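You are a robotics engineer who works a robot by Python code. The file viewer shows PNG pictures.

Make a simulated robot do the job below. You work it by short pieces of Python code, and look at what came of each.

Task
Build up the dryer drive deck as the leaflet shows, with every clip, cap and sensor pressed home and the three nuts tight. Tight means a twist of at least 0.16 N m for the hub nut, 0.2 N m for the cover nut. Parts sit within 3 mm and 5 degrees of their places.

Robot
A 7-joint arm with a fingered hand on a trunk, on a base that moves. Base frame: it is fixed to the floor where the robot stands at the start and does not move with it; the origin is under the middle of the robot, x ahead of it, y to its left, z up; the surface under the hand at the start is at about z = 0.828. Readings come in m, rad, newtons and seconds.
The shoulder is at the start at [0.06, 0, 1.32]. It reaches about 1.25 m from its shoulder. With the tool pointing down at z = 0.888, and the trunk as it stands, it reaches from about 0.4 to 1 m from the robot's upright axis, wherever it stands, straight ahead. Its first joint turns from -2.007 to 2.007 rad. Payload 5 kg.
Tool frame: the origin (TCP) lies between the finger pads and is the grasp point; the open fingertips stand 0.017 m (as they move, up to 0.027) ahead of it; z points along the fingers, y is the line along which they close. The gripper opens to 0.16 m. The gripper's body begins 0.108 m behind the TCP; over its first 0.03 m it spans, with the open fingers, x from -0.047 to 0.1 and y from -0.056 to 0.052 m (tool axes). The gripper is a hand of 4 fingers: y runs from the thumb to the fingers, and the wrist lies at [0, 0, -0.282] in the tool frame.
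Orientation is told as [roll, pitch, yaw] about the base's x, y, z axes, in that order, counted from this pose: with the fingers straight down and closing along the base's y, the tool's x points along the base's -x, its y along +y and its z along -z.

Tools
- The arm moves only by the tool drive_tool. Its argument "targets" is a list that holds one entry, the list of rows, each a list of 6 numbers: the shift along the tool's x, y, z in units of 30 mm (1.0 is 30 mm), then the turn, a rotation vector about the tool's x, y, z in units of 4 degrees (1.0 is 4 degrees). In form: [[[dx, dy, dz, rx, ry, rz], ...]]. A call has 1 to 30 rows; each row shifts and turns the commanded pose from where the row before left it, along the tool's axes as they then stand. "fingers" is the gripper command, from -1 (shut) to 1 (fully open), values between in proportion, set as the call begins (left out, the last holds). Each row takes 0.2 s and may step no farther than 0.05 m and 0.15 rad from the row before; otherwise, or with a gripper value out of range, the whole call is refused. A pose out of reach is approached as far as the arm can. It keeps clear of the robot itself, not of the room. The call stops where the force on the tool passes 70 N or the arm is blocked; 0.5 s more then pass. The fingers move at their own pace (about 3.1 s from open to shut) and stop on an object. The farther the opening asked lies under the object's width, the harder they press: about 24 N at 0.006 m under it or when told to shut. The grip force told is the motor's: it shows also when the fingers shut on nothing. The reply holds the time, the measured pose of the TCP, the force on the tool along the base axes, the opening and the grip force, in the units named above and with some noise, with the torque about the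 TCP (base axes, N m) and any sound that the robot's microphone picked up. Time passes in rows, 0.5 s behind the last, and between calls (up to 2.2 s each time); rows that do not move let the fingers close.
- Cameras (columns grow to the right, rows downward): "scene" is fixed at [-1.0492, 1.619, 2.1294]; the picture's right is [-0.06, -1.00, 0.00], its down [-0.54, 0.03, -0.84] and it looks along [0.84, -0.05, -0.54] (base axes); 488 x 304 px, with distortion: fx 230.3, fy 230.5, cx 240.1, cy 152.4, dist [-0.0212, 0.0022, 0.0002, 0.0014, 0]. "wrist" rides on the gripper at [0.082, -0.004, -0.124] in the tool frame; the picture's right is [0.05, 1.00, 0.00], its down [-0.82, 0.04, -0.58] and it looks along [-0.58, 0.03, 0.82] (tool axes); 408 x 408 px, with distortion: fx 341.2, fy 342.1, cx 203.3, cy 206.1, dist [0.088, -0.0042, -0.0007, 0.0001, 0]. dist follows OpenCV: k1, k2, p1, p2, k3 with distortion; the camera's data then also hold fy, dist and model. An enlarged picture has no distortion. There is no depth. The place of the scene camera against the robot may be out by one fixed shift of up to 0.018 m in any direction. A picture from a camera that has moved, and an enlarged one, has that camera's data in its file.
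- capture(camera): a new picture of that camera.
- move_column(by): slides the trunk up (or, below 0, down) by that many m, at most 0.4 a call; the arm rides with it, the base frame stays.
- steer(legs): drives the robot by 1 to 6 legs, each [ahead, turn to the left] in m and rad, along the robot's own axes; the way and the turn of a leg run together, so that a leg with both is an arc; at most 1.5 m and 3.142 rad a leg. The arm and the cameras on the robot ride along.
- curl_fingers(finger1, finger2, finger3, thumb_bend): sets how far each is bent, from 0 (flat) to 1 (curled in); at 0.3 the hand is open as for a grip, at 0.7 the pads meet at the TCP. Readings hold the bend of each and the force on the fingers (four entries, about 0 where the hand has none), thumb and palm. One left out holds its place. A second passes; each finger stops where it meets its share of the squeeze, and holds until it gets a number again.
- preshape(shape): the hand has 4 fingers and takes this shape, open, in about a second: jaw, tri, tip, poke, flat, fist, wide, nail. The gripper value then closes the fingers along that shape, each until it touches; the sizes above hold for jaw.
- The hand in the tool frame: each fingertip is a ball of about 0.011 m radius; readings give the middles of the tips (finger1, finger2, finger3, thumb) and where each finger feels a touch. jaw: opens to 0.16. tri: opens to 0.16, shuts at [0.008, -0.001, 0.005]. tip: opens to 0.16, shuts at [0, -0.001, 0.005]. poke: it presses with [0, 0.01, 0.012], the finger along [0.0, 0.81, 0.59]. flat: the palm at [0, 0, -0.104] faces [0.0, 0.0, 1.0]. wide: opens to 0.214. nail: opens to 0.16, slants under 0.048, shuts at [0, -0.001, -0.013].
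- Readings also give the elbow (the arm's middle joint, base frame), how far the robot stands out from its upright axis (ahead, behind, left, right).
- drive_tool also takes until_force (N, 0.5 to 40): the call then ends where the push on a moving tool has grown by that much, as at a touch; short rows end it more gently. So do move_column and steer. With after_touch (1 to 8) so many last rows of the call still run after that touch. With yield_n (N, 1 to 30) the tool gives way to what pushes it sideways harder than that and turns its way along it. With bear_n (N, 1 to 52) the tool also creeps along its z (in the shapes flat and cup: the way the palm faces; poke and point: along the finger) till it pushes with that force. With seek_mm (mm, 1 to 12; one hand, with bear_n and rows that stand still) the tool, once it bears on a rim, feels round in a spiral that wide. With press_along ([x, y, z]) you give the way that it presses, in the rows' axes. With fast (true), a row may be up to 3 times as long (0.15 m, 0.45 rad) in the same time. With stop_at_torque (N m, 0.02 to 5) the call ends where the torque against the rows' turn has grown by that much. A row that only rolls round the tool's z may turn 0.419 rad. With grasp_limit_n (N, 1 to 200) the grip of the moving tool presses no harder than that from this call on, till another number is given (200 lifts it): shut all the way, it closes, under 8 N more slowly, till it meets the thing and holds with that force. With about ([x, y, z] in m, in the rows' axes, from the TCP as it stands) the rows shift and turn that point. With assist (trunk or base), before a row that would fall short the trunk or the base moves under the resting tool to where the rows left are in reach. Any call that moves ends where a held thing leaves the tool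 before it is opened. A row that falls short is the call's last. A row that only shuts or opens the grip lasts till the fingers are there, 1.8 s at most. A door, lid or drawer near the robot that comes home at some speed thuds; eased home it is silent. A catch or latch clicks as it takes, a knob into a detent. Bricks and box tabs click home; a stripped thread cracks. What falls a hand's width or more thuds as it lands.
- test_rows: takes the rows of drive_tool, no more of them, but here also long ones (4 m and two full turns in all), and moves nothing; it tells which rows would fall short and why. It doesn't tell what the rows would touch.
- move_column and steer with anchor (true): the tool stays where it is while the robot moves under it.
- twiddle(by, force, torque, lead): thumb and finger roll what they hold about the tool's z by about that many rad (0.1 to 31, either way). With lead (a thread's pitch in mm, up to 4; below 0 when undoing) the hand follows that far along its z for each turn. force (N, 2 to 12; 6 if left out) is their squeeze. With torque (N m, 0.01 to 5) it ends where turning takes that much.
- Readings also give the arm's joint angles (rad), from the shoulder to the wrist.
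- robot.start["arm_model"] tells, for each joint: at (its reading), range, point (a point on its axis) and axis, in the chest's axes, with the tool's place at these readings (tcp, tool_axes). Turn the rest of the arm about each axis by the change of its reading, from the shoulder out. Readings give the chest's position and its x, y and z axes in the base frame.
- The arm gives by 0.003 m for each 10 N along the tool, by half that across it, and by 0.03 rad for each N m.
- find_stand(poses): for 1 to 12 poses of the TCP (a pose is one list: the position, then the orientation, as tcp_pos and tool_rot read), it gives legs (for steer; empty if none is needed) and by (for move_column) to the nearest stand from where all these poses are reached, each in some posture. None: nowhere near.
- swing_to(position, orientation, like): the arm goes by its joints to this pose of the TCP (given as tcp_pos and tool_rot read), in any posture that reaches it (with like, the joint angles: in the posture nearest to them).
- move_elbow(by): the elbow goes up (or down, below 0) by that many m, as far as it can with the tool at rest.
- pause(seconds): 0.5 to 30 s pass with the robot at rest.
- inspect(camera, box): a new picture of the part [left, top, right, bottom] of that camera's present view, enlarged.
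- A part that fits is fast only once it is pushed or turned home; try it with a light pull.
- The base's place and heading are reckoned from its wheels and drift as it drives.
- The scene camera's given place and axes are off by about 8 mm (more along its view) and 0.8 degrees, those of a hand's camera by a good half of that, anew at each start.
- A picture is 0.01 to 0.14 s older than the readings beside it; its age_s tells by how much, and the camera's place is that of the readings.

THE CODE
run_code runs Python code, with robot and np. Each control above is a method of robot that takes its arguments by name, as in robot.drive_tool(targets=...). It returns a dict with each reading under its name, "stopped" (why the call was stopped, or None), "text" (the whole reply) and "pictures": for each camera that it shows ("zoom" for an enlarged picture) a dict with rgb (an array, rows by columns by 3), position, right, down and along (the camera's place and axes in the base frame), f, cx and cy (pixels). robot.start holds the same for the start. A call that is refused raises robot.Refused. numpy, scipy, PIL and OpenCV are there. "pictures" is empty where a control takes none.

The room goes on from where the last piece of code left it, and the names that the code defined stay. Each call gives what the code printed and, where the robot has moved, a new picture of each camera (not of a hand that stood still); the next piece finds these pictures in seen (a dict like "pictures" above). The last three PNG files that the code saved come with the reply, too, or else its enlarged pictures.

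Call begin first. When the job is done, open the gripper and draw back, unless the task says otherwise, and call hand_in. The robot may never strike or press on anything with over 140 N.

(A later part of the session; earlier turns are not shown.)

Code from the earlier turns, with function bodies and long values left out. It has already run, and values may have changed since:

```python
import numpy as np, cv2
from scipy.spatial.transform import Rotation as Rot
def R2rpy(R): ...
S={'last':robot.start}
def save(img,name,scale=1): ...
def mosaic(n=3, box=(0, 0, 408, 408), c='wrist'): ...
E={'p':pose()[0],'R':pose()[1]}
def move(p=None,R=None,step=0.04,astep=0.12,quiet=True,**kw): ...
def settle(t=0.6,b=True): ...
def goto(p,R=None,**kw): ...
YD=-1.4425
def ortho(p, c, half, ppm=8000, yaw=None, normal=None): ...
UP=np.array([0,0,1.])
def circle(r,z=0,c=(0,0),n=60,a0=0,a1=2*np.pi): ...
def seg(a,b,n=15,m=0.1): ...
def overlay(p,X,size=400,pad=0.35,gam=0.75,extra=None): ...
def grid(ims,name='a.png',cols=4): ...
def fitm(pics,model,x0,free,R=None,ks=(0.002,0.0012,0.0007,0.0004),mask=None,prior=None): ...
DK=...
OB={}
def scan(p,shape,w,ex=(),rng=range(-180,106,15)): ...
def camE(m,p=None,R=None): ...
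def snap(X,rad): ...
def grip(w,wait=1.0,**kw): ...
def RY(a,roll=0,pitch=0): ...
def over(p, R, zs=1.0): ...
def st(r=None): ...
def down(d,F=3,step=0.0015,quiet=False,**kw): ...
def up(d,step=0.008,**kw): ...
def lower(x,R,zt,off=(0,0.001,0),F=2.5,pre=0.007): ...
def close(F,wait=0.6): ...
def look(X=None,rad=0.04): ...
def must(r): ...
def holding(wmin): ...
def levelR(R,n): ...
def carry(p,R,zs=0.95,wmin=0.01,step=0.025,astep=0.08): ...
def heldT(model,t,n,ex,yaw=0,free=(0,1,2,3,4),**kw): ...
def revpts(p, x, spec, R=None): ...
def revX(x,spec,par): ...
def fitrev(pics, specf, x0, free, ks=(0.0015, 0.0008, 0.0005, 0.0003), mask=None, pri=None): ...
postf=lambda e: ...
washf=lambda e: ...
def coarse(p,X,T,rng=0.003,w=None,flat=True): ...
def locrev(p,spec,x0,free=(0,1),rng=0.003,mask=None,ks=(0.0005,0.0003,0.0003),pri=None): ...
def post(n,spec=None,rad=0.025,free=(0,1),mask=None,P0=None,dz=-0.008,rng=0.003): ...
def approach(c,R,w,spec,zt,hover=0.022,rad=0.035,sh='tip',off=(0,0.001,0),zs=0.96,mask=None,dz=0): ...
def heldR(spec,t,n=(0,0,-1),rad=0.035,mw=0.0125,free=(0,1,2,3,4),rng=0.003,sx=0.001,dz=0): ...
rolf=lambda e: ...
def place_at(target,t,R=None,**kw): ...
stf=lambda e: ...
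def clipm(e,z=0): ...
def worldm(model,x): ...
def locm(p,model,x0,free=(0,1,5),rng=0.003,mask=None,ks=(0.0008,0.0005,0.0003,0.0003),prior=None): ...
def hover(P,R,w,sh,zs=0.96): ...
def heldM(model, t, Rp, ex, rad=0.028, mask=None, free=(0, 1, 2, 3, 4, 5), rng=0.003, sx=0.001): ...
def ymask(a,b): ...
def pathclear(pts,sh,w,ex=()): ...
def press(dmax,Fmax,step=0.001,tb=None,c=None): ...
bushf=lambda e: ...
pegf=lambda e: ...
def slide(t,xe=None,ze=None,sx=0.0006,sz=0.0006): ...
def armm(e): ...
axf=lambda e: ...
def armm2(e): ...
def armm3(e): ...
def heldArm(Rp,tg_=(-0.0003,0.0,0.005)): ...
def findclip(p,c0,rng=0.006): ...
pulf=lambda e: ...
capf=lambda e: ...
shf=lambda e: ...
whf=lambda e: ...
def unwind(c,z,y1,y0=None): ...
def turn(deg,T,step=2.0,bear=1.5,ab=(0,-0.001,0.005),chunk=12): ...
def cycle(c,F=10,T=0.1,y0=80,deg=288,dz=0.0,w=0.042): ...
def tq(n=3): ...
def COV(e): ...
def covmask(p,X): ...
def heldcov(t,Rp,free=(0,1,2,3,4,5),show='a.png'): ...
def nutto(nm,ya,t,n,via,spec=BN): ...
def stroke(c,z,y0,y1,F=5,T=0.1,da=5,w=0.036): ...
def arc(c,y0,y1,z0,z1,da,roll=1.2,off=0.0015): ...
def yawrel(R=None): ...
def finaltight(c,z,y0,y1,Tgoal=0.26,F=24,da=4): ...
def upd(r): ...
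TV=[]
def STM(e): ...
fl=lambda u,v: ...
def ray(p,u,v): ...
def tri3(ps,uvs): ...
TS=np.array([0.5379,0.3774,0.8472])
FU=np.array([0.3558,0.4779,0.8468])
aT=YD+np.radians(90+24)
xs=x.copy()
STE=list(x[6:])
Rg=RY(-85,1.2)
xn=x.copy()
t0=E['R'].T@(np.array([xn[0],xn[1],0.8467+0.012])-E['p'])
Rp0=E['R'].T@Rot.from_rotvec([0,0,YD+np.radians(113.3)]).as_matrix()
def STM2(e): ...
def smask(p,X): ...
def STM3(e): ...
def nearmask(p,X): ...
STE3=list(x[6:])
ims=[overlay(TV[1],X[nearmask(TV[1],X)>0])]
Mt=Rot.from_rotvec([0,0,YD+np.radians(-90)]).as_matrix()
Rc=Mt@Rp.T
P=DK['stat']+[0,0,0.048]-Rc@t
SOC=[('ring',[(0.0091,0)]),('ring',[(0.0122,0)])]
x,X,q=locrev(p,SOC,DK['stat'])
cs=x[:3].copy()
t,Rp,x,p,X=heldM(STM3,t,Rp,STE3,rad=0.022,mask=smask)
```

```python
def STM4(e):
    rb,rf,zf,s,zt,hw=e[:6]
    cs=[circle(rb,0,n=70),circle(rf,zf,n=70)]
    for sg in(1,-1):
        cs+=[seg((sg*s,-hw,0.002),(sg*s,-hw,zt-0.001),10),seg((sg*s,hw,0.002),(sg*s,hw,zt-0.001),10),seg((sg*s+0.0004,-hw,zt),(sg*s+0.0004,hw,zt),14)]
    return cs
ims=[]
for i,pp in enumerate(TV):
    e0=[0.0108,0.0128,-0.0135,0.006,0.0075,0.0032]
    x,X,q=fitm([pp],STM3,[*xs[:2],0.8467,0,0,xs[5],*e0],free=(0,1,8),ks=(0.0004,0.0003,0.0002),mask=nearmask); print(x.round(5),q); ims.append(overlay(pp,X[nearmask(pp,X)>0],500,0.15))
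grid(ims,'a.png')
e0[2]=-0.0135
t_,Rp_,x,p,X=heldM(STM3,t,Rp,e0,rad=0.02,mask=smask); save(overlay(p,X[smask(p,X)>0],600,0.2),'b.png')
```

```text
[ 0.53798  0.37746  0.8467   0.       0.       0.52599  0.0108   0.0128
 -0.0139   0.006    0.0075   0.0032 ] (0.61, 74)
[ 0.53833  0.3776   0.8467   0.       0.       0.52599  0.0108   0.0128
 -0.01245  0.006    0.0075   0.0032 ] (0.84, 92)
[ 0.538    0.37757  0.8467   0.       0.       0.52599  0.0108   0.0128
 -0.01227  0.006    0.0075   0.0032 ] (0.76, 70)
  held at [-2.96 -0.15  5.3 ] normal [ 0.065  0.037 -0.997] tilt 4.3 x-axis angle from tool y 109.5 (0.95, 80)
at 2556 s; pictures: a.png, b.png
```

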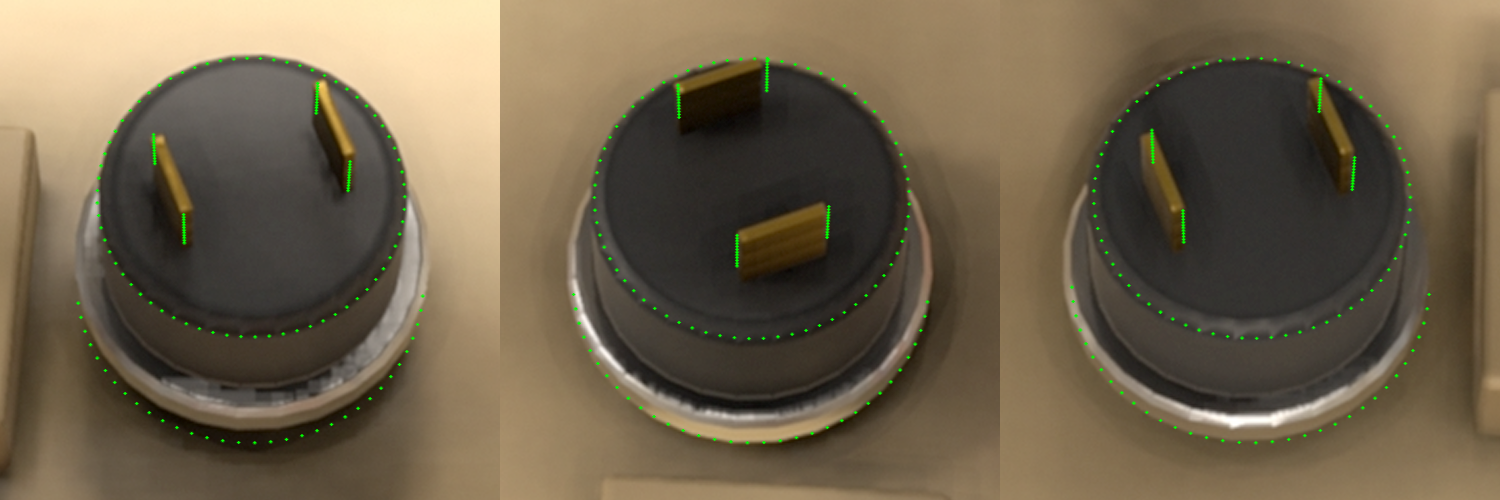

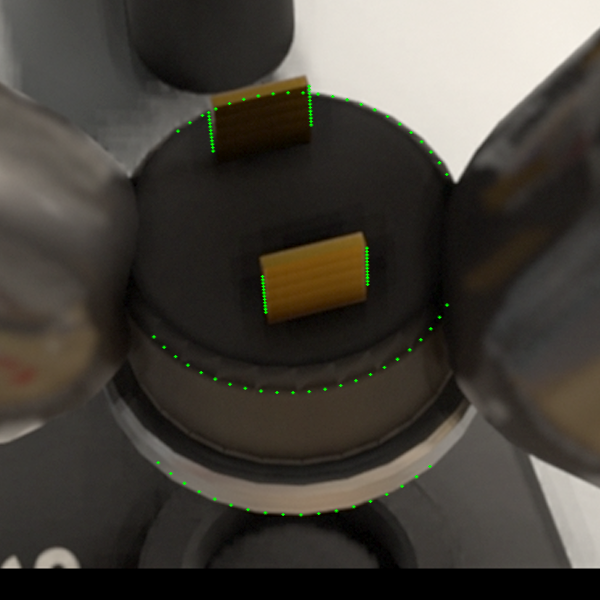

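```python
e0[2]=-0.0123; STE3=e0
def heldM2(model,t,Rp,ex,rad,mask,sz=0.0004):
    c=E['p']+E['R']@np.array(t);M=E['R']@Rp;a=M[:,2];ax=np.cross(UP,a);s_=np.linalg.norm(ax);rv=ax/max(s_,1e-9)*np.arctan2(s_,a[2])
    Mz=Rot.from_rotvec(rv).as_matrix().T@M;yw=np.arctan2(Mz[1,0],Mz[0,0])
    p=snap(c,rad);x,X,q=locm(p,model,[*c,rv[0],rv[1],yw,*ex],(0,1,3,4,5),0.002,mask,ks=(0.0007,0.0005,0.0003,0.0003))
    M=Rot.from_rotvec([x[3],x[4],0]).as_matrix()@Rot.from_rotvec([0,0,x[5]]).as_matrix()
    t=E['R'].T@(x[:3]-E['p']);Rp=E['R'].T@M
    print('  held at',(t*1000).round(2),'normal',Rp[:,2].round(3),'x-axis angle from tool y',np.degrees(np.arctan2(Rp[0,0],Rp[1,0])).round(1),q)
    return t,Rp,x,p,X
t[2]=0.0019;t[0]=-0.0006
t,Rp,x,p,X=heldM2(STM3,t,Rp,STE3,0.02,smask)
Rc=Mt@Rp.T; print(np.degrees(R2rpy(Rc)))
tb=t+Rp@[0,0,-0.0187]
move(cs+[0,0,0.036]-Rc@tb,Rc); settle(0.6,False)
p=snap(DK['stat'],0.022); x,X,q=locrev(p,SOC,cs); print((x[:3]-cs)*1000,q); ims=[overlay(p,X,gam=0.5)]; cs=x[:3].copy()
place_at(cs+[0,0,0.003],tb,Rc,step=0.006); st(); ims.append(cv2.resize(look(cs+[0,0,0.008],0.025),(400,400)))
r=down(0.010,3,step=0.0007); settle(0.6,False); st(); print('plug bottom',E['p']+E['R']@tb)
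ims.append(cv2.resize(look(cs+[0,0,0.006],0.025),(400,400))); grid(ims)
```

```text
held at [-0.78 -0.13  1.9 ] normal [ 0.042  0.036 -0.998] x-axis angle from tool y 108.9 (0.87, 67)
[  2.08176281   2.39374674 -11.50603062]
[ 0.28285925 -0.28231644  0.        ] (0.75, 69)
  w 0.0179 g 7.8 ff [0.0, 7.2, 0.0, 0.0, 7.3, 0.0] tips [0.0, 0.019, 0.006] [-0.0006, -0.0216, 0.0037] F [-0.09, -0.29, -0.19] touch [None, [-0.002, 0.0103, 0.006], None, [-0.0002, -0.0108, 0.0041]] tcp [0.6435, 0.4569, 0.8724]
t 2561.2 pos [0.6434, 0.4582, 0.87] rot [0.033, 0.041, -0.207] F [-0.1, -0.5, -0.1] T [0.01, 0.01, 0.02] w 0.0183 g 7.9 STOP stopped in row 7: the force on the tool changed by as much as was asked; the commanded pose now lies on the row's line, as far along as the tool got
   > touch: [-, [-0.0012, 0.011, 0.006], -, [-0.0002, -0.0109, 0.0038]]
   > stopped in row 7: the force on the tool changed by as much as was asked; the commanded pose now lies on the row's line, as far along as the tool got
  w 0.0183 g 8.3 ff [0.0, 6.5, 0.0, 0.0, 6.8, 0.0] tips [0.0, 0.019, 0.006] [-0.0006, -0.0216, 0.0037] F [-0.3, -0.11, 0.47] touch [None, [-0.0009, 0.0109, 0.0058], None, [0.0, -0.0112, 0.0041]] tcp [0.6434, 0.4582, 0.8701]
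plug bottom [0.64407728 0.45800389 0.84936398]
at 2562 s; pictures: scene, wrist, a.png
```

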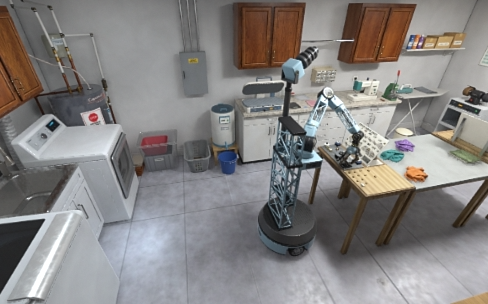

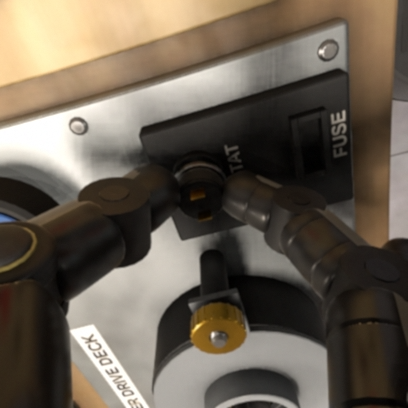

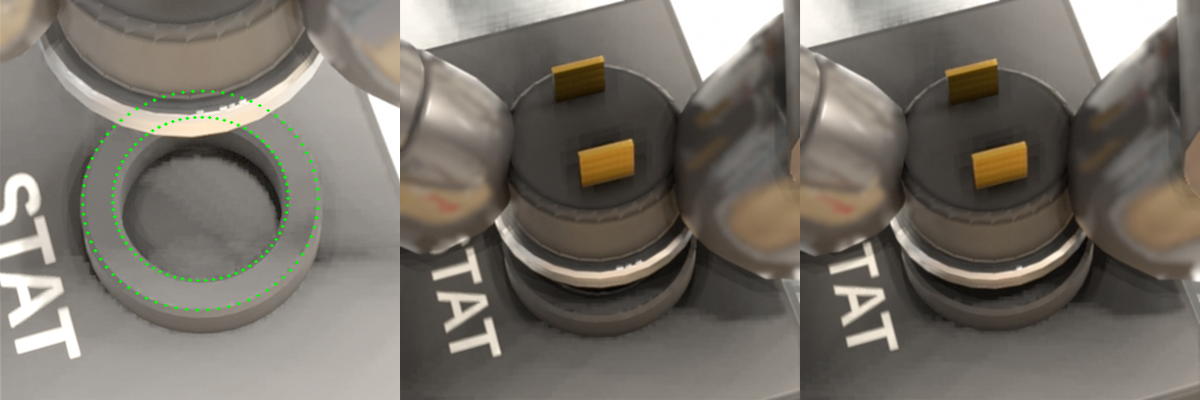

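```python
def socmask(p,X):
    T=(X-E['p'])@E['R']; return ((T[:,0]>0.002)).astype(float)
SOC2=[('near',[(0.0126,-0.0005)]),('near',[(0.0126,-0.0043)])]
t,Rp,x,p,X=heldM2(STM3,t,Rp,STE3,0.024,smask); tb=t+Rp@[0,0,-0.0187]
x2,X2,q=locrev(p,SOC2,cs,mask=socmask,rng=0.0015); print('socket',x2[:3],q,'plug',E['p']+E['R']@tb,'diff tool',(E['R'].T@(x2[:3]-E['p'])-tb)*1000)
save(overlay(p,np.vstack([X[smask(p,X)>0],X2]),700,0.2,gam=0.6),'a.png')
```

```text
held at [-0.75 -0.08  1.9 ] normal [ 0.046  0.032 -0.998] x-axis angle from tool y 109.8 (0.81, 68)
socket [0.643402   0.45773895 0.8493    ] (0.93, 30) plug [0.64414654 0.45812074 0.84936435] diff tool [ 0.65016138 -0.52561723  0.07253774]
at 2562 s; pictures: a.png
```

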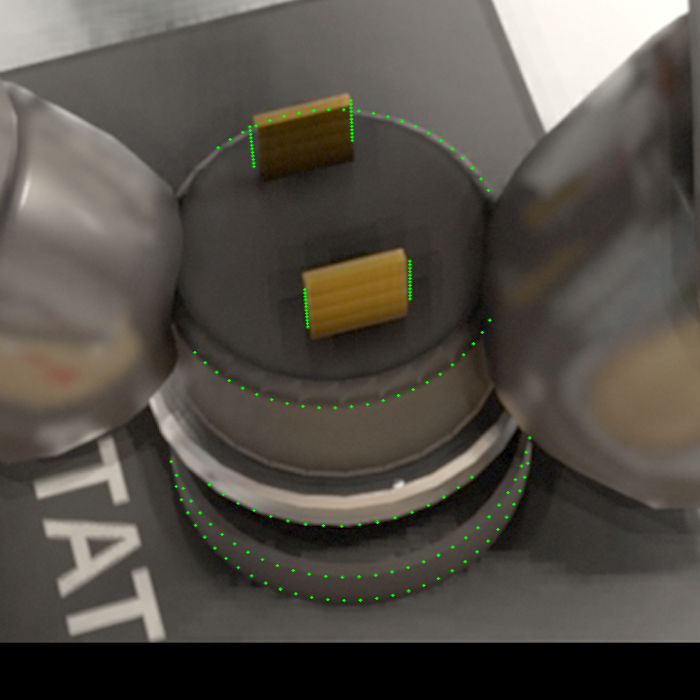

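```python
up(0.001); move(E['p']+E['R']@[0.00065,-0.0005,0]); settle(0.5,False)
r=down(0.008,3,step=0.0005); settle(0.6,False); st(); print('plug bottom',E['p']+E['R']@tb)
t,Rp,x,p,X=heldM2(STM3,t,Rp,STE3,0.024,smask); tb=t+Rp@[0,0,-0.0187]
x2,X2,q=locrev(p,SOC2,cs,mask=socmask,rng=0.0015); print('socket',x2[:3],q,'plug',E['p']+E['R']@tb,'diff tool',(E['R'].T@(x2[:3]-E['p'])-tb)*1000)
save(overlay(p,np.vstack([X[smask(p,X)>0],X2]),700,0.2,gam=0.6),'a.png')
```

```text
>>> heard: snap
t 2566.9 pos [0.6425, 0.4573, 0.8643] rot [0.033, 0.041, -0.207] F [-2.3, -0.4, 1.5] T [0.02, 0.04, 0.0] w 0.018 g 8.1 STOP stopped in row 15: the force on the tool changed by as much as was asked; the commanded pose now lies on the row's line, as far along as the tool got
   > touch: [-, [-0.0009, 0.0105, 0.0072], -, [-0.0002, -0.011, 0.0042]]
   > heard: snap
   > stopped in row 15: the force on the tool changed by as much as was asked; the commanded pose now lies on the row's line, as far along as the tool got
  w 0.018 g 8.0 ff [0.0, 6.7, 0.0, 0.0, 7.4, 0.1] tips [0.0, 0.019, 0.006] [-0.0006, -0.0216, 0.0037] F [-2.0, -0.63, 1.48] touch [None, [-0.0008, 0.0107, 0.0065], None, [-0.0001, -0.0111, 0.0041]] tcp [0.6425, 0.4573, 0.8643]
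plug bottom [0.64324654 0.45722074 0.84366435]
  held at [-0.77  0.02  1.91] normal [ 0.017 -0.005 -1.   ] x-axis angle from tool y 109.7 (0.81, 57)
socket [0.64541925 0.45689763 0.8493    ] (0.93, 29) plug [0.64289055 0.458101   0.84368578] diff tool [-2.48105387 -0.46645234 -5.74357864]
at 2568 s; pictures: scene, wrist, a.png
```

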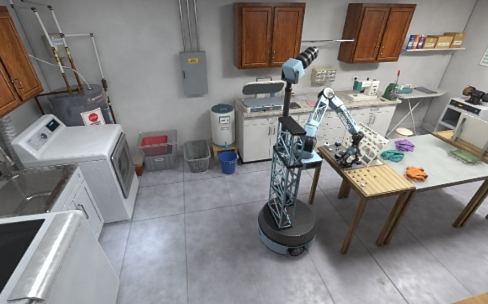

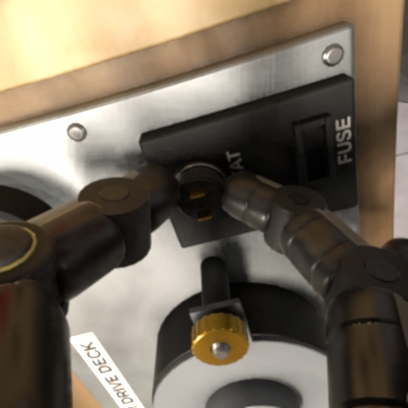

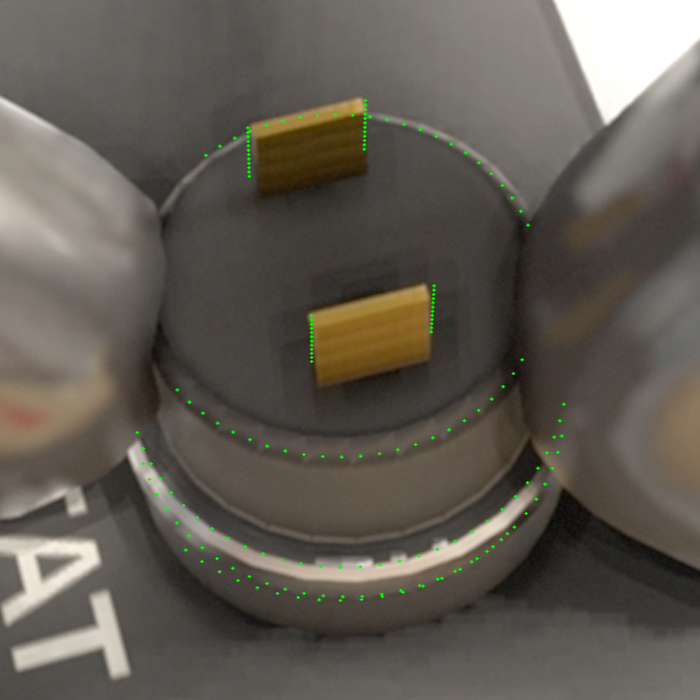

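```python
press(0.002,5,step=0.0005)
for k in range(7):
    up(0.0006); r=settle(0.6,False); print('  z',E['p'][2].round(4),r['tcp_pos'][2],r['mean force'],r['touch'][1])
    if r['mean force'][2]<-2.0: break
move(E['p']-[0,0,0.0006]); grip(0.034,1.0); st(); must(up(0.035,step=0.008)); settle()
OB['Dstat']=[(*DK['stat'][:2],0.013,0.852),(*DK['stat'][:2],0.011,0.870)]
p=snap(DK['stat']+[0,0,0.008],0.024); x,X,q=locm(p,STM3,[*cs[:2],0.8625,0,0,YD-np.pi/2,*STE3],free=(0,1,3,4,5),mask=lambda p,X:((X[:,2]>0.858)|(((X-E['p'])@E['R'])[:,0]>0.002)).astype(float)); print(x[:3],np.degrees(x[3:5]),np.degrees(x[5]-YD),q)
grid([overlay(p,X,500),cv2.resize(ortho(p,[*cs[:2],0.869],0.02),(500,500))])
```

```text
cmd z 0.8638 tcp z 0.8643 F [-1.91, -0.24, 0.27] w 0.0182 g 8.2 [] 
   cmd z 0.8633 tcp z 0.8643 F [-2.27, -0.49, 0.95] w 0.0182 g 7.8 [] 
   cmd z 0.8628 tcp z 0.8640 F [-1.54, -0.12, 2.31] w 0.0183 g 7.7 [] 
   cmd z 0.8623 tcp z 0.8640 F [-1.67, -0.03, 2.71] w 0.0183 g 8.0 [] 
  z 0.8629 0.864 [-1.74, 0.38, 2.64] [-0.0006, 0.0117, 0.0056]
  z 0.8635 0.864 [-1.48, 0.33, 2.51] [-0.001, 0.0107, 0.0057]
  z 0.8641 0.8642 [-1.25, -0.06, 0.84] [-0.0005, 0.0112, 0.0054]
  z 0.8647 0.8645 [-0.9, -0.05, -1.44] [-0.0015, 0.0105, 0.0055]
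  z 0.8653 0.8647 [-0.79, 0.37, -2.44] [0.0, 0.0113, 0.0056]
  w 0.0332 g 0.1 ff [0.1, 0.1, 0.0, 0.0, 0.0, 0.0] tips [0.0001, 0.0286, 0.007] [0.0005, -0.0294, 0.0042] F [-0.11, 0.05, 0.18] touch None tcp [0.6426, 0.4573, 0.8645]
[0.6426859  0.45694239 0.8625    ] [ 0.24073255 -0.76436028] -89.25207541694584 (0.91, 78)
at 2581 s; pictures: scene, wrist, a.png
```

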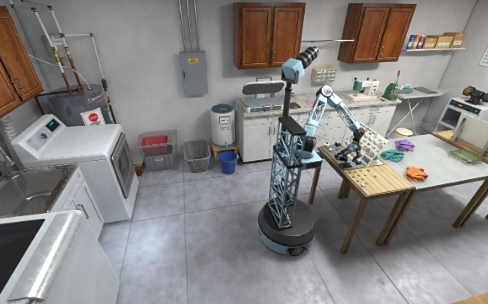

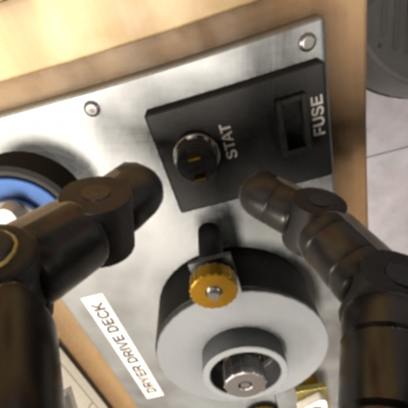

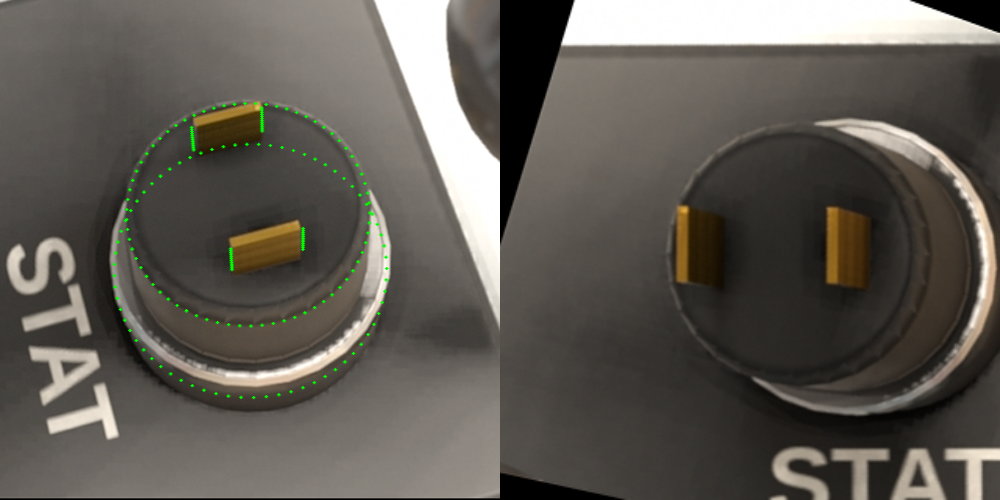

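```python
print('pick'); 
for w,ys in((0.046,(0,-180)),(0.024,(-270,-90))): scan([*FU[:2],0.8487],'tip',w,ex=['fuse'],rng=ys)
print('place')
for w,ys in((0.046,(0,-180)),(0.024,(-270,-90))): scan([*DK['fuse'][:2],0.8643],'tip',w,ex=['Dfuse','block'],rng=ys); 
def FUM(e):
    L,W,h,s,zt,hw=e[:6]
    cs=[seg((-L,W,0),(L,W,0),40),seg((-L,-W,0),(L,-W,0),40),seg((L,-W,0),(L,W,0),20,0.2),seg((-L,-W,0),(-L,W,0),20,0.2)]
    cs+=[seg((-L,W,-h),(L,W,-h),40),seg((-L,-W,-h),(L,-W,-h),40)]
    for sg in(1,-1): cs+=[seg((sg*s,-hw,zt),(sg*s,hw,zt),14)]
    return cs
must(move([*E['p'][:2],0.94],step=0.03)); must(move([0.5,0.48,0.94],RY(-235)))
Rg=RY(-180,1.0)
hover(np.array([FU[0],FU[1],0.875])+Rg@[0,0.001,0],Rg,0.05,'tip',0.94)
pf=snap(FU-[0,0,0.004],0.028); save((255*(pf['rgb'][::-1,::-1]/255.)**1.6).astype(np.uint8),'a.png',2); save(ortho(pf,FU,0.025,16000),'b.png'); print(S['last']['joint angles'])
```

```text
pick
0:9.2 peg2/f2 | -180:8.7 peg2/thumb
-270:6.4 blk3/f2 | -90:6.4 blk3/f2
place
0:-12.0 housing/f3 | -180:15.9 peg_red1/f1
-270:-1.2 Dstat/thumb | -90:-5.5 Dstat/f2
  !! off by [14.3  0.7  0.1]
[-0.44, 1.381, -1.492, 2.187, 1.454, 1.384, -0.148]
at 2599 s; pictures: scene, wrist, a.png, b.png
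```

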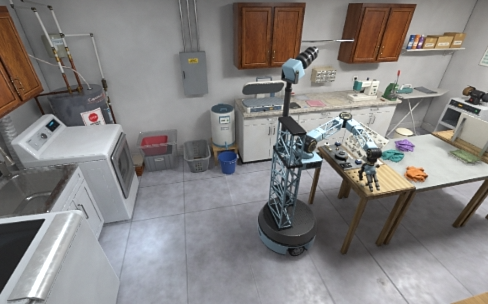

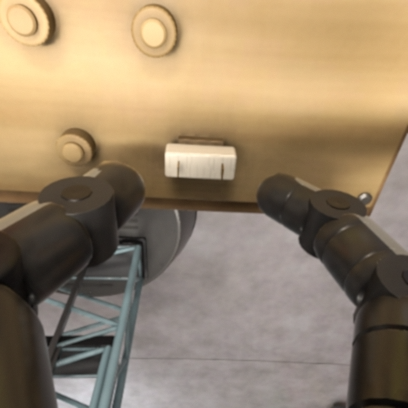

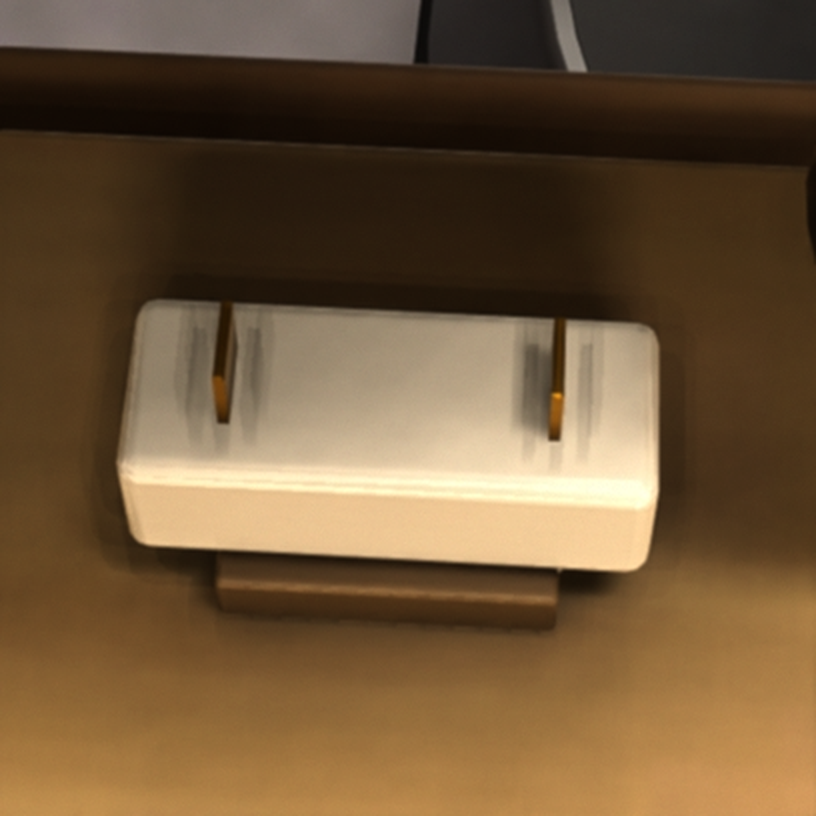

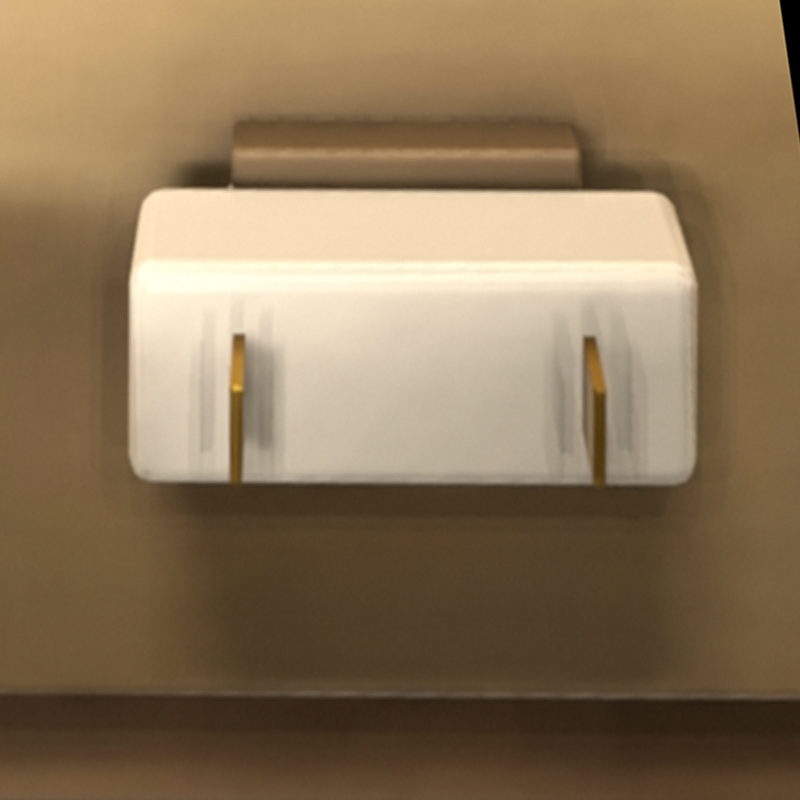

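```python
print(S['last']['elbow']); up(0.03,step=0.01)
r=upd(robot.move_elbow(by=0.3)); print(r['elbow'],r['joint angles'],r['stopped'],r['tcp_pos'],E['p'])
settle(); must(goto(np.array([FU[0],FU[1],0.875])+Rg@[0,0.001,0],Rg,step=0.01))
pf=snap(FU-[0,0,0.004],0.028)
def FUM(e):
    L,Wf,Wn,h,s,zt,hw=e[:7]   # x along the length; +y toward the camera
    cs=[seg((-L,-Wf,0),(L,-Wf,0),40),seg((L,-Wf,0),(L,Wf,0),20,0.2),seg((-L,-Wf,0),(-L,Wf,0),20,0.2),seg((-L,Wn,-h),(L,Wn,-h),40)]
    for sg in(1,-1): cs+=[seg((sg*s+0.0004,-hw,zt),(sg*s+0.0004,hw,zt),14),seg((sg*s-0.0004,-hw,zt),(sg*s-0.0004,hw,zt),14),seg((sg*s-0.0004,hw,0.0008),(sg*s+0.0004,hw,0.0008),5)]
    return cs
aF=YD-np.pi/2
x,X,q=locm(pf,FUM,[*FU[:2],0.8465,0,0,aF,0.0177,0.0067,0.0066,0.0108,0.011,0.0075,0.003],free=(0,1,5,6,9,10),ks=(0.0006,0.0004,0.0003,0.0002)); print(x.round(5),np.degrees(x[5]-YD),q); xf=x.copy()
save(overlay(pf,X,800,0.15,gam=1.3),'a.png')
```

```text
[0.8118, 0.5162, 1.2314]
[0.6028, 0.6507, 1.546] [-0.021, 0.571, -0.723, 2.183, 0.648, 0.606, 0.408] None [0.3548, 0.479, 0.9067] [0.35480837 0.47777207 0.90501745]
[ 3.55200e-01  4.77510e-01  8.46500e-01  0.00000e+00  0.00000e+00
 -3.01064e+00  1.78000e-02  6.70000e-03  6.60000e-03  1.10300e-02
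  1.08300e-02  7.50000e-03  3.00000e-03] -89.84807620209175 (1.0, 177)
at 2607 s; pictures: scene, wrist, a.png
```

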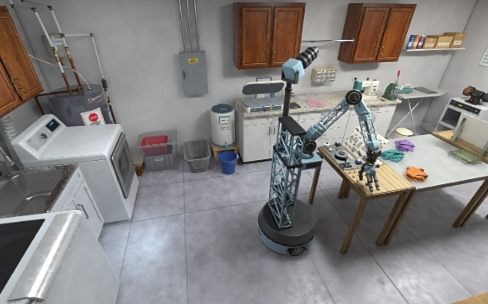

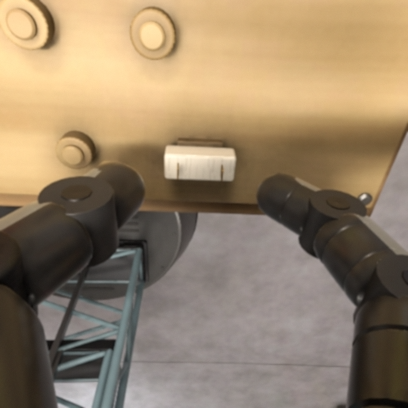

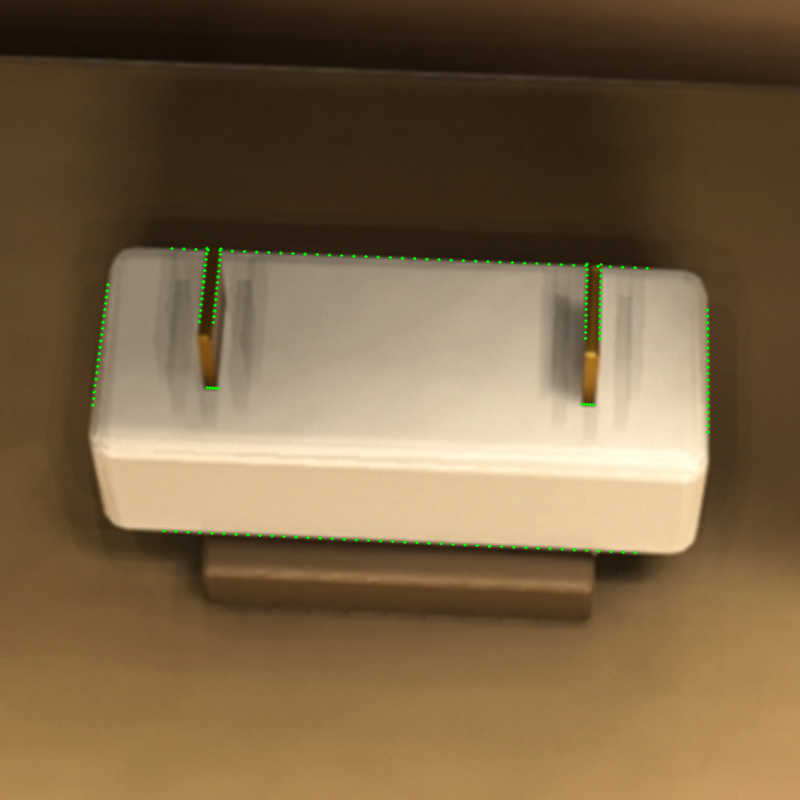

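```python
def FUM(e):
    L,Wf,Wn,h,s,zt,hw=e[:7]
    cs=[seg((-L,-Wf,0),(L,-Wf,0),40,0.15),seg((-L,Wn,-h),(L,Wn,-h),40,0.15)]
    for sg in(1,-1):
        cs+=[seg((sg*s+0.0004,-hw,zt),(sg*s+0.0004,hw,zt),14),seg((sg*s-0.0004,-hw,zt),(sg*s-0.0004,hw,zt),14),seg((sg*s-0.0003,hw,0.0008),(sg*s+0.0003,hw,0.0008),10),seg((sg*s-0.0003,hw,zt),(sg*s+0.0003,hw,zt),10)]
    return cs
x,X,q=fitm([pf],FUM,xf,free=(11,),ks=(0.0004,0.0003,0.0002)); FE=list(x[6:]); print(np.round(FE,5),q)
x,X,q=fitm([pf],FUM,x,free=(0,1,3,4,5),ks=(0.0004,0.0003,0.0002)); print('upright check',np.degrees(x[3:5]),q)
grip(0.045,0.8); Rg=RY(-179.85,1.0)
r=lower(xf,Rg,0.8482,off=(0,0.001,0))
close(8,0.8)
r=up(0.012,step=0.0015,until_force=5); settle(0.8,False); st()
t0=E['R'].T@(np.array([xf[0],xf[1],0.8465+0.012])-E['p']); Rp0=E['R'].T@Rot.from_rotvec([0,0,xf[5]]).as_matrix(); print(t0)
t,Rp,x,p,X=heldM2(FUM,t0,Rp0,FE,0.026,None); save(overlay(p,X,800,0.3,gam=1.2),'a.png')
```

```text
[0.0178  0.0067  0.0066  0.01103 0.01083 0.0071  0.003  ] (0.96, 163)
upright check [0.01088556 0.54385307] (0.98, 167)
  w 0.0459 g 0.0 ff [0.0, 0.1, 0.1, 0.0, 0.1, 0.0] tips [0.0002, 0.0335, 0.0061] [-0.0005, -0.0358, 0.0039] F [0.3, 0.2, -0.6] touch None tcp [0.3552, 0.4778, 0.8478]
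  w 0.0314 g 8.1 ff [0.0, 7.5, 0.1, 0.1, 7.5, 0.0] tips [0.0001, 0.027, 0.0056] [0.0, -0.0279, 0.0045] F [0.08, 0.07, 0.1] touch [None, [-0.0002, 0.0184, 0.006], None, [0.0001, -0.0185, 0.0039]] tcp [0.3552, 0.4777, 0.8477]
  w 0.0314 g 8.4 ff [0.1, 7.4, 0.1, 0.0, 7.5, 0.0] tips [0.0001, 0.027, 0.0056] [0.0, -0.0279, 0.0045] F [-0.07, -0.15, 0.01] touch [None, [0.0008, 0.0177, 0.0058], None, [0.0005, -0.0185, 0.0046]] tcp [0.3548, 0.4771, 0.8598]
[-1.05104773e-17 -1.02936450e-03  1.68229133e-03]
  held at [ 0.07 -0.12  1.7 ] normal [ 0.023 -0.004 -1.   ] x-axis angle from tool y 0.6 (0.91, 141)
at 2618 s; pictures: scene, wrist, a.png
```

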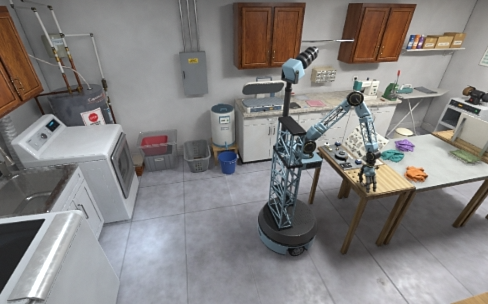

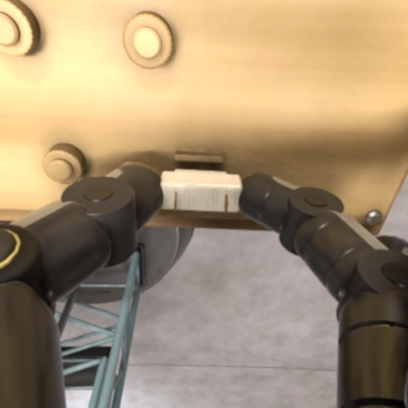

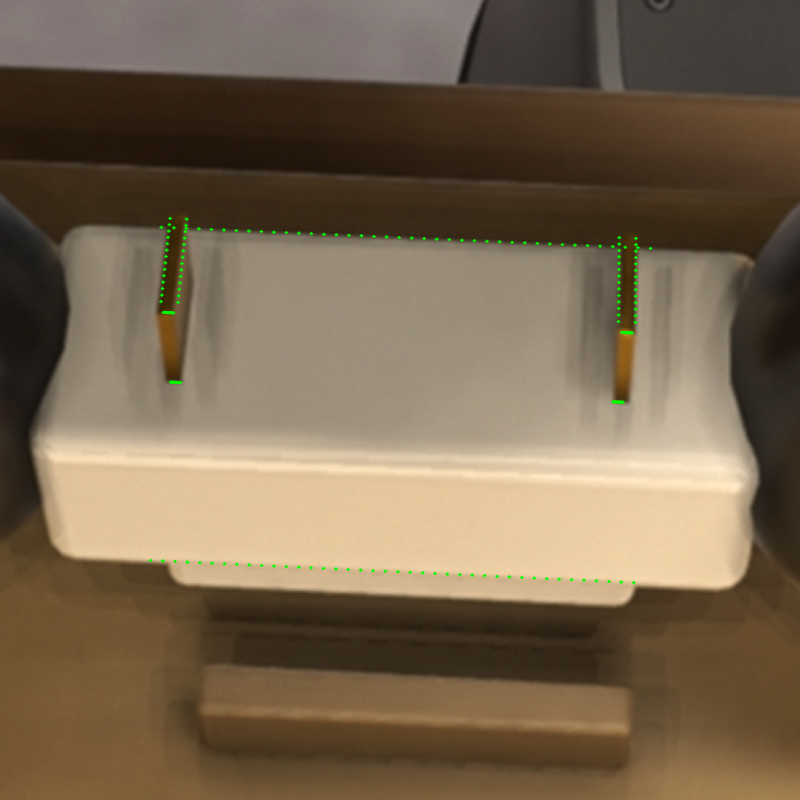

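```python
Mt=Rot.from_rotvec([0,0,YD+np.radians(-90)]).as_matrix(); Rc=Mt@Rp.T; print(np.degrees(R2rpy(Rc)),yawrel(Rc))
tb=t+Rp@[0,0,-0.0185]
P=DK['fuse']+[0,0,0.030]-Rc@tb
carry(P,Rc,zs=0.925,wmin=0.028); st(); OB.pop('fuse')
def FSO(e):
    a,b,A,B=e[:4]
    return [seg((-a,b,0),(a,b,0),30),seg((-a,-b,0),(a,-b,0),30),seg((a,-b,0),(a,b,0),20,0.2),seg((-a,-b,0),(-a,b,0),20,0.2),seg((-A,B,0),(A,B,0),30),seg((A,-b,0),(A,B,0),20,0.2),seg((-A,-b,0),(-A,B,0),20,0.2)]
p=snap(DK['fuse'],0.026); ps=p
x,X,q=locm(p,FSO,[*DK['fuse'],0,0,aF,0.0132,0.005,0.016,0.0078],free=(0,1,5,6,7,8,9),ks=(0.0006,0.0004,0.0003,0.0002)); print(x.round(5),np.degrees(x[5]-YD),q); xso=x.copy()
ims=[overlay(p,X,700,0.15,gam=0.5)]
t,Rp,x,p,X=heldM2(FUM,t,Rp,FE,0.026,None); ims.append(overlay(p,X,700,0.3,gam=1.2)); grid(ims)
```

```text
[-0.24953995  1.3382164  96.73476319] -180.61607486581136
  w 0.0314 g 8.0 ff [0.0, 7.5, 0.1, 0.0, 7.5, 0.0] tips [0.0001, 0.027, 0.0056] [0.0, -0.0279, 0.0045] F [-0.29, 0.23, 0.33] touch [None, [-0.0006, 0.0182, 0.006], None, [-0.0005, -0.0184, 0.0037]] tcp [0.6359, 0.512, 0.8982]
[ 0.63514  0.51179  0.849    0.       0.      -3.01314  0.0131   0.00521
  0.01596  0.00779] -89.99088910424867 (0.97, 142)
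  held at [ 0.15 -0.07  1.7 ] normal [ 0.027 -0.01  -1.   ] x-axis angle from tool y 0.8 (0.95, 145)
at 2624 s; pictures: scene, wrist, a.png
```

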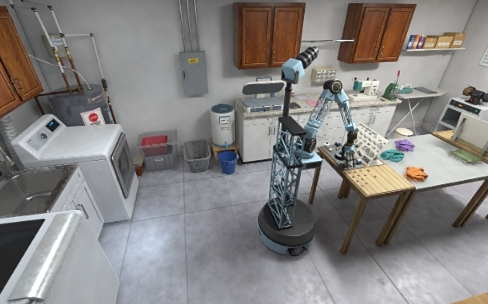

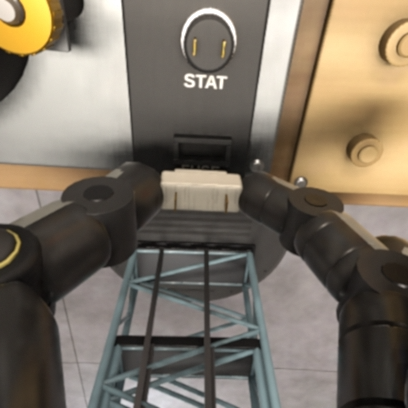

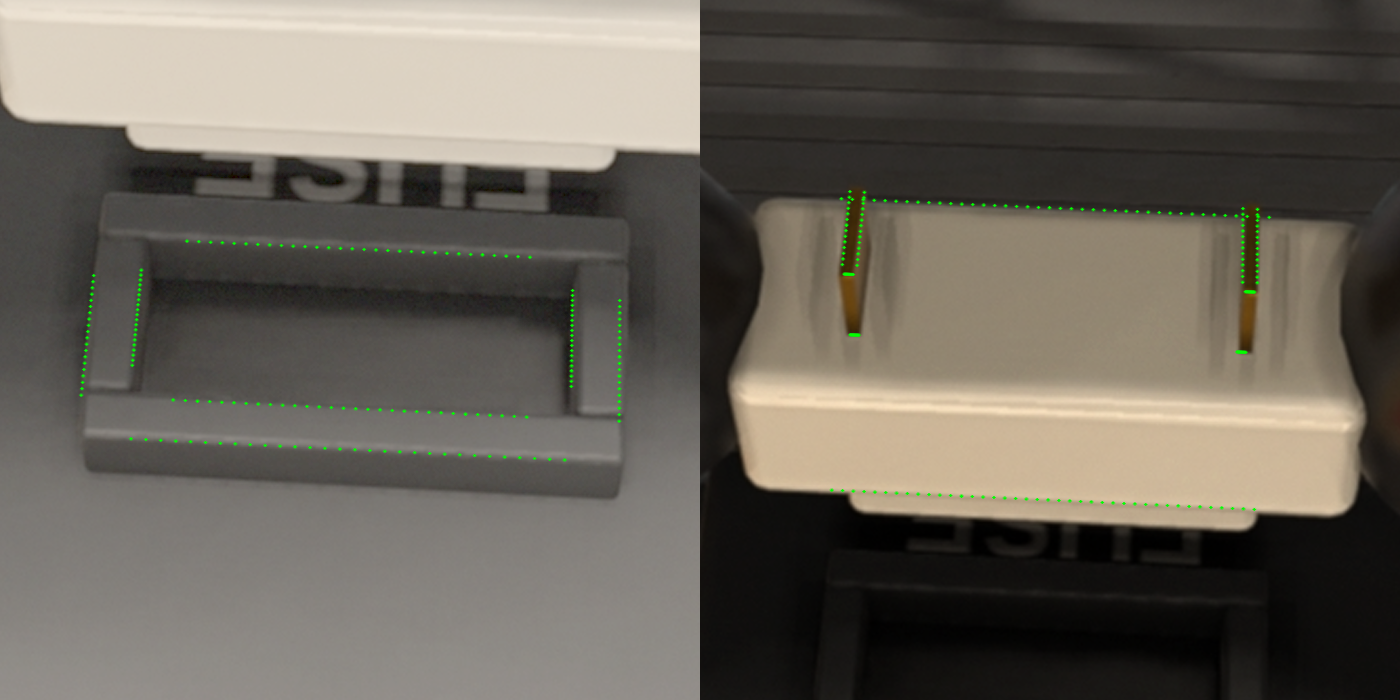

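```python
Rc=Mt@Rp.T; tb=t+Rp@[0,0,-0.0185]; cf=xso[:3].copy()
place_at(cf+[0,0,0.008],tb,Rc,step=0.006); down(0.006,3,step=0.001,quiet=True); settle(0.6,False); st()
t,Rp,x,p,X=heldM2(FUM,t,Rp,FE,0.026,None); tb=t+Rp@[0,0,-0.0185]
def FSO2(e):
    a,b,A,B=e[:4]
    return [seg((-A,B,0),(A,B,0),30),seg((-A,0.008,-0.004),(A,0.008,-0.004),30),seg((A,0.001,0),(A,B,0),20,0.1),seg((-A,0.001,0),(-A,B,0),20,0.1),seg((A,0.008,-0.0005),(A,0.008,-0.004),10,0.1),seg((-A,0.008,-0.0005),(-A,0.008,-0.004),10,0.1),seg((-a,b,0),(a,b,0),30)]
x2,X2,q=locm(p,FSO2,xso,free=(0,1,5),rng=0.001,ks=(0.0005,0.0003,0.0002)); print(q,'diff tool',(E['R'].T@(x2[:3]-E['p'])-tb)*1000,'world',(x2[:3]-E['p']-E['R']@tb)*1000,np.degrees(x2[5]-x[5]))
save(overlay(p,np.vstack([X,X2]),900,0.15,gam=0.6),'a.png')
```

```text
w 0.0314 g 8.0 ff [0.0, 7.5, 0.1, 0.1, 7.4, 0.0] tips [0.0001, 0.027, 0.0056] [0.0, -0.0279, 0.0045] F [0.0, 0.18, 0.19] touch [None, [-0.0004, 0.0178, 0.0061], None, [0.0, -0.0178, 0.0037]] tcp [0.6352, 0.5125, 0.8704]
  held at [ 0.15 -0.06  1.7 ] normal [ 0.025 -0.013 -1.   ] x-axis angle from tool y 0.9 (0.96, 147)
(0.74, 74) diff tool [ 0.06173462 -0.24808787  2.00503091] world [ 0.27956833 -0.08357147 -2.00009126] 0.41651734527240897
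at 2628 s; pictures: scene, wrist, a.png
```

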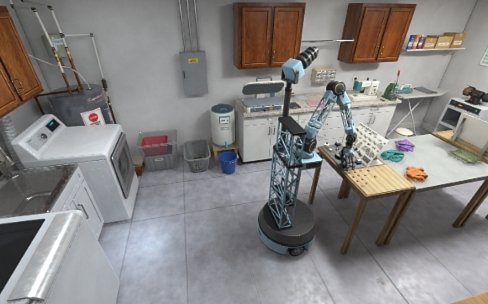

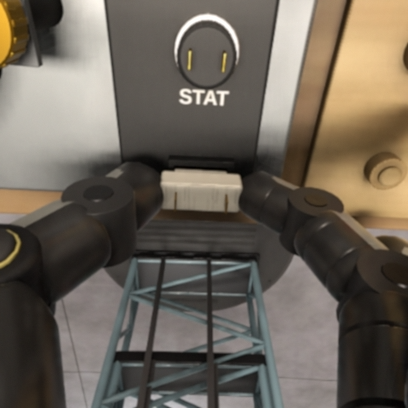

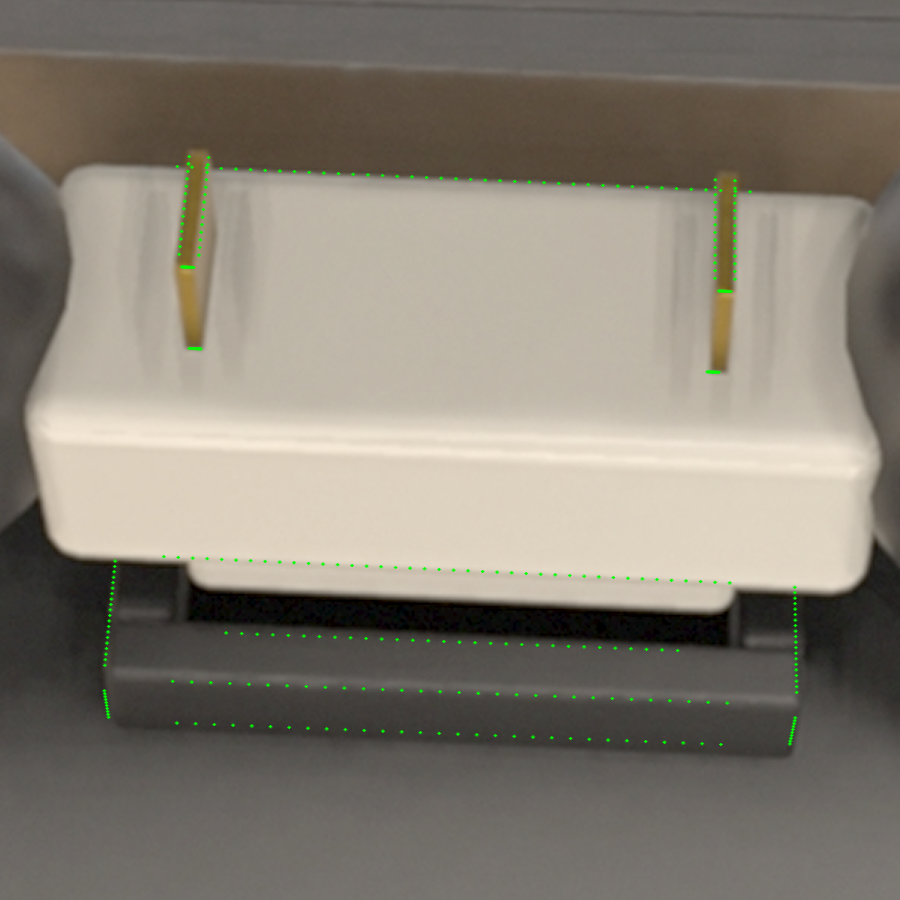

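```python
r=down(0.009,3,step=0.0005); settle(0.6,False); st(); print('plug bottom',E['p']+E['R']@tb)
grid([look(cf+[0,0,0.006],0.026)])
```

```text
>>> heard: snap
t 2632.3 pos [0.6351, 0.5127, 0.863] rot [-0.007, 0.027, 1.685] F [1.6, -1.5, 2.2] T [0.01, 0.04, 0.04] w 0.0311 g 7.6 STOP stopped in row 18: the force on the tool changed by as much as was asked; the commanded pose now lies on the row's line, as far along as the tool got
   > touch: [-, [-0.0003, 0.0177, 0.0062], -, [-0.0001, -0.0186, 0.0038]]
   > heard: snap
   > stopped in row 18: the force on the tool changed by as much as was asked; the commanded pose now lies on the row's line, as far along as the tool got
  w 0.0312 g 7.8 ff [0.0, 7.2, 0.0, 0.1, 8.3, 0.0] tips [0.0002, 0.0258, 0.0059] [-0.0006, -0.0292, 0.0042] F [1.03, -1.05, 1.38] touch [None, [0.0003, 0.0162, 0.0058], None, [-0.0003, -0.0192, 0.0045]] tcp [0.6352, 0.5127, 0.863]
plug bottom [0.63515292 0.51247648 0.84280556]
at 2633 s; pictures: scene, wrist, a.png
```

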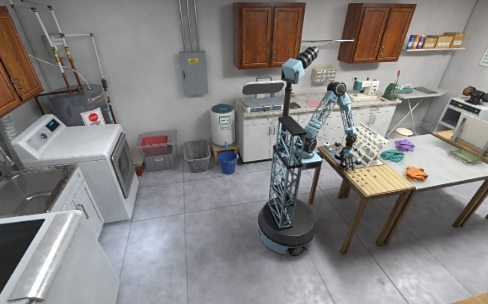

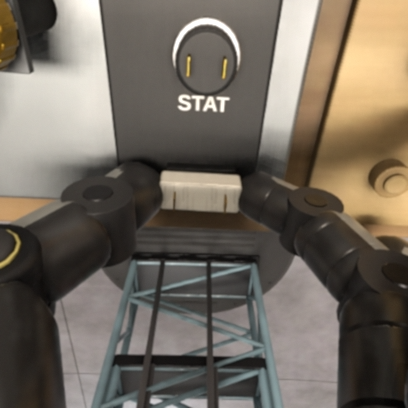

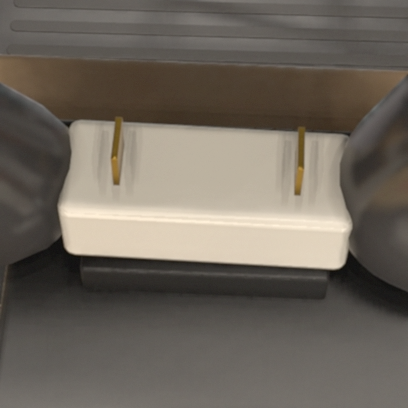

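```python
press(0.002,4.5,step=0.0005)
for k in range(8):
    up(0.0006); r=settle(0.6,False); print('  z',E['p'][2].round(4),r['tcp_pos'][2],r['mean force'],r['touch'][1])
    if r['mean force'][2]<-2.0: break
move(E['p']-[0,0,0.0006]); grip(0.048,1.0); st(); must(up(0.04,step=0.008)); settle()
ims=[look(np.array([0.639,0.487,0.855]),0.05)]
must(move([*E['p'][:2],0.99],step=0.03)); grip(0.15,0.5)
must(over([0.80,0.475,1.09],RY(0),1.05)); settle()
pall=camE(mosaic(4)); save((255*(pall['rgb'][::-1,::-1]/255.)**0.85).astype(np.uint8),'b.png'); grid(ims)
```

```text
cmd z 0.8625 tcp z 0.8627 F [1.14, -0.51, 3.39] w 0.0319 g 8.3 [] 
   cmd z 0.8620 tcp z 0.8627 F [0.44, -0.29, 3.55] w 0.0319 g 8.0 [] 
   cmd z 0.8615 tcp z 0.8627 F [0.23, -0.33, 3.05] w 0.0319 g 7.9 [] 
   cmd z 0.8610 tcp z 0.8627 F [2.32, -0.23, 3.68] w 0.0317 g 8.5 [] 
  z 0.8616 0.8627 [2.85, -0.64, 3.68] [-0.0008, 0.0168, 0.0065]
  z 0.8622 0.863 [1.01, -0.12, 1.81] [-0.0002, 0.0185, 0.0056]
  z 0.8628 0.8629 [1.01, 0.11, 1.31] [0.0, 0.0174, 0.0058]
  z 0.8634 0.8633 [2.66, -0.61, -1.06] [-0.0008, 0.0167, 0.0048]
  z 0.864 0.8633 [2.87, -0.31, -1.11] [0.0, 0.0163, 0.0064]
  z 0.8646 0.8656 [1.93, -0.27, -3.49] [0.0008, 0.0171, 0.0072]
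  w 0.0497 g 0.1 ff [0.0, 0.0, 0.0, 0.0, 0.1, 0.1] tips [-0.0001, 0.0356, 0.0062] [0.0004, -0.0363, 0.004] F [-0.11, 0.02, 0.03] touch None tcp [0.6356, 0.5106, 0.865]
at 2660 s; pictures: scene, wrist, b.png, a.png
```

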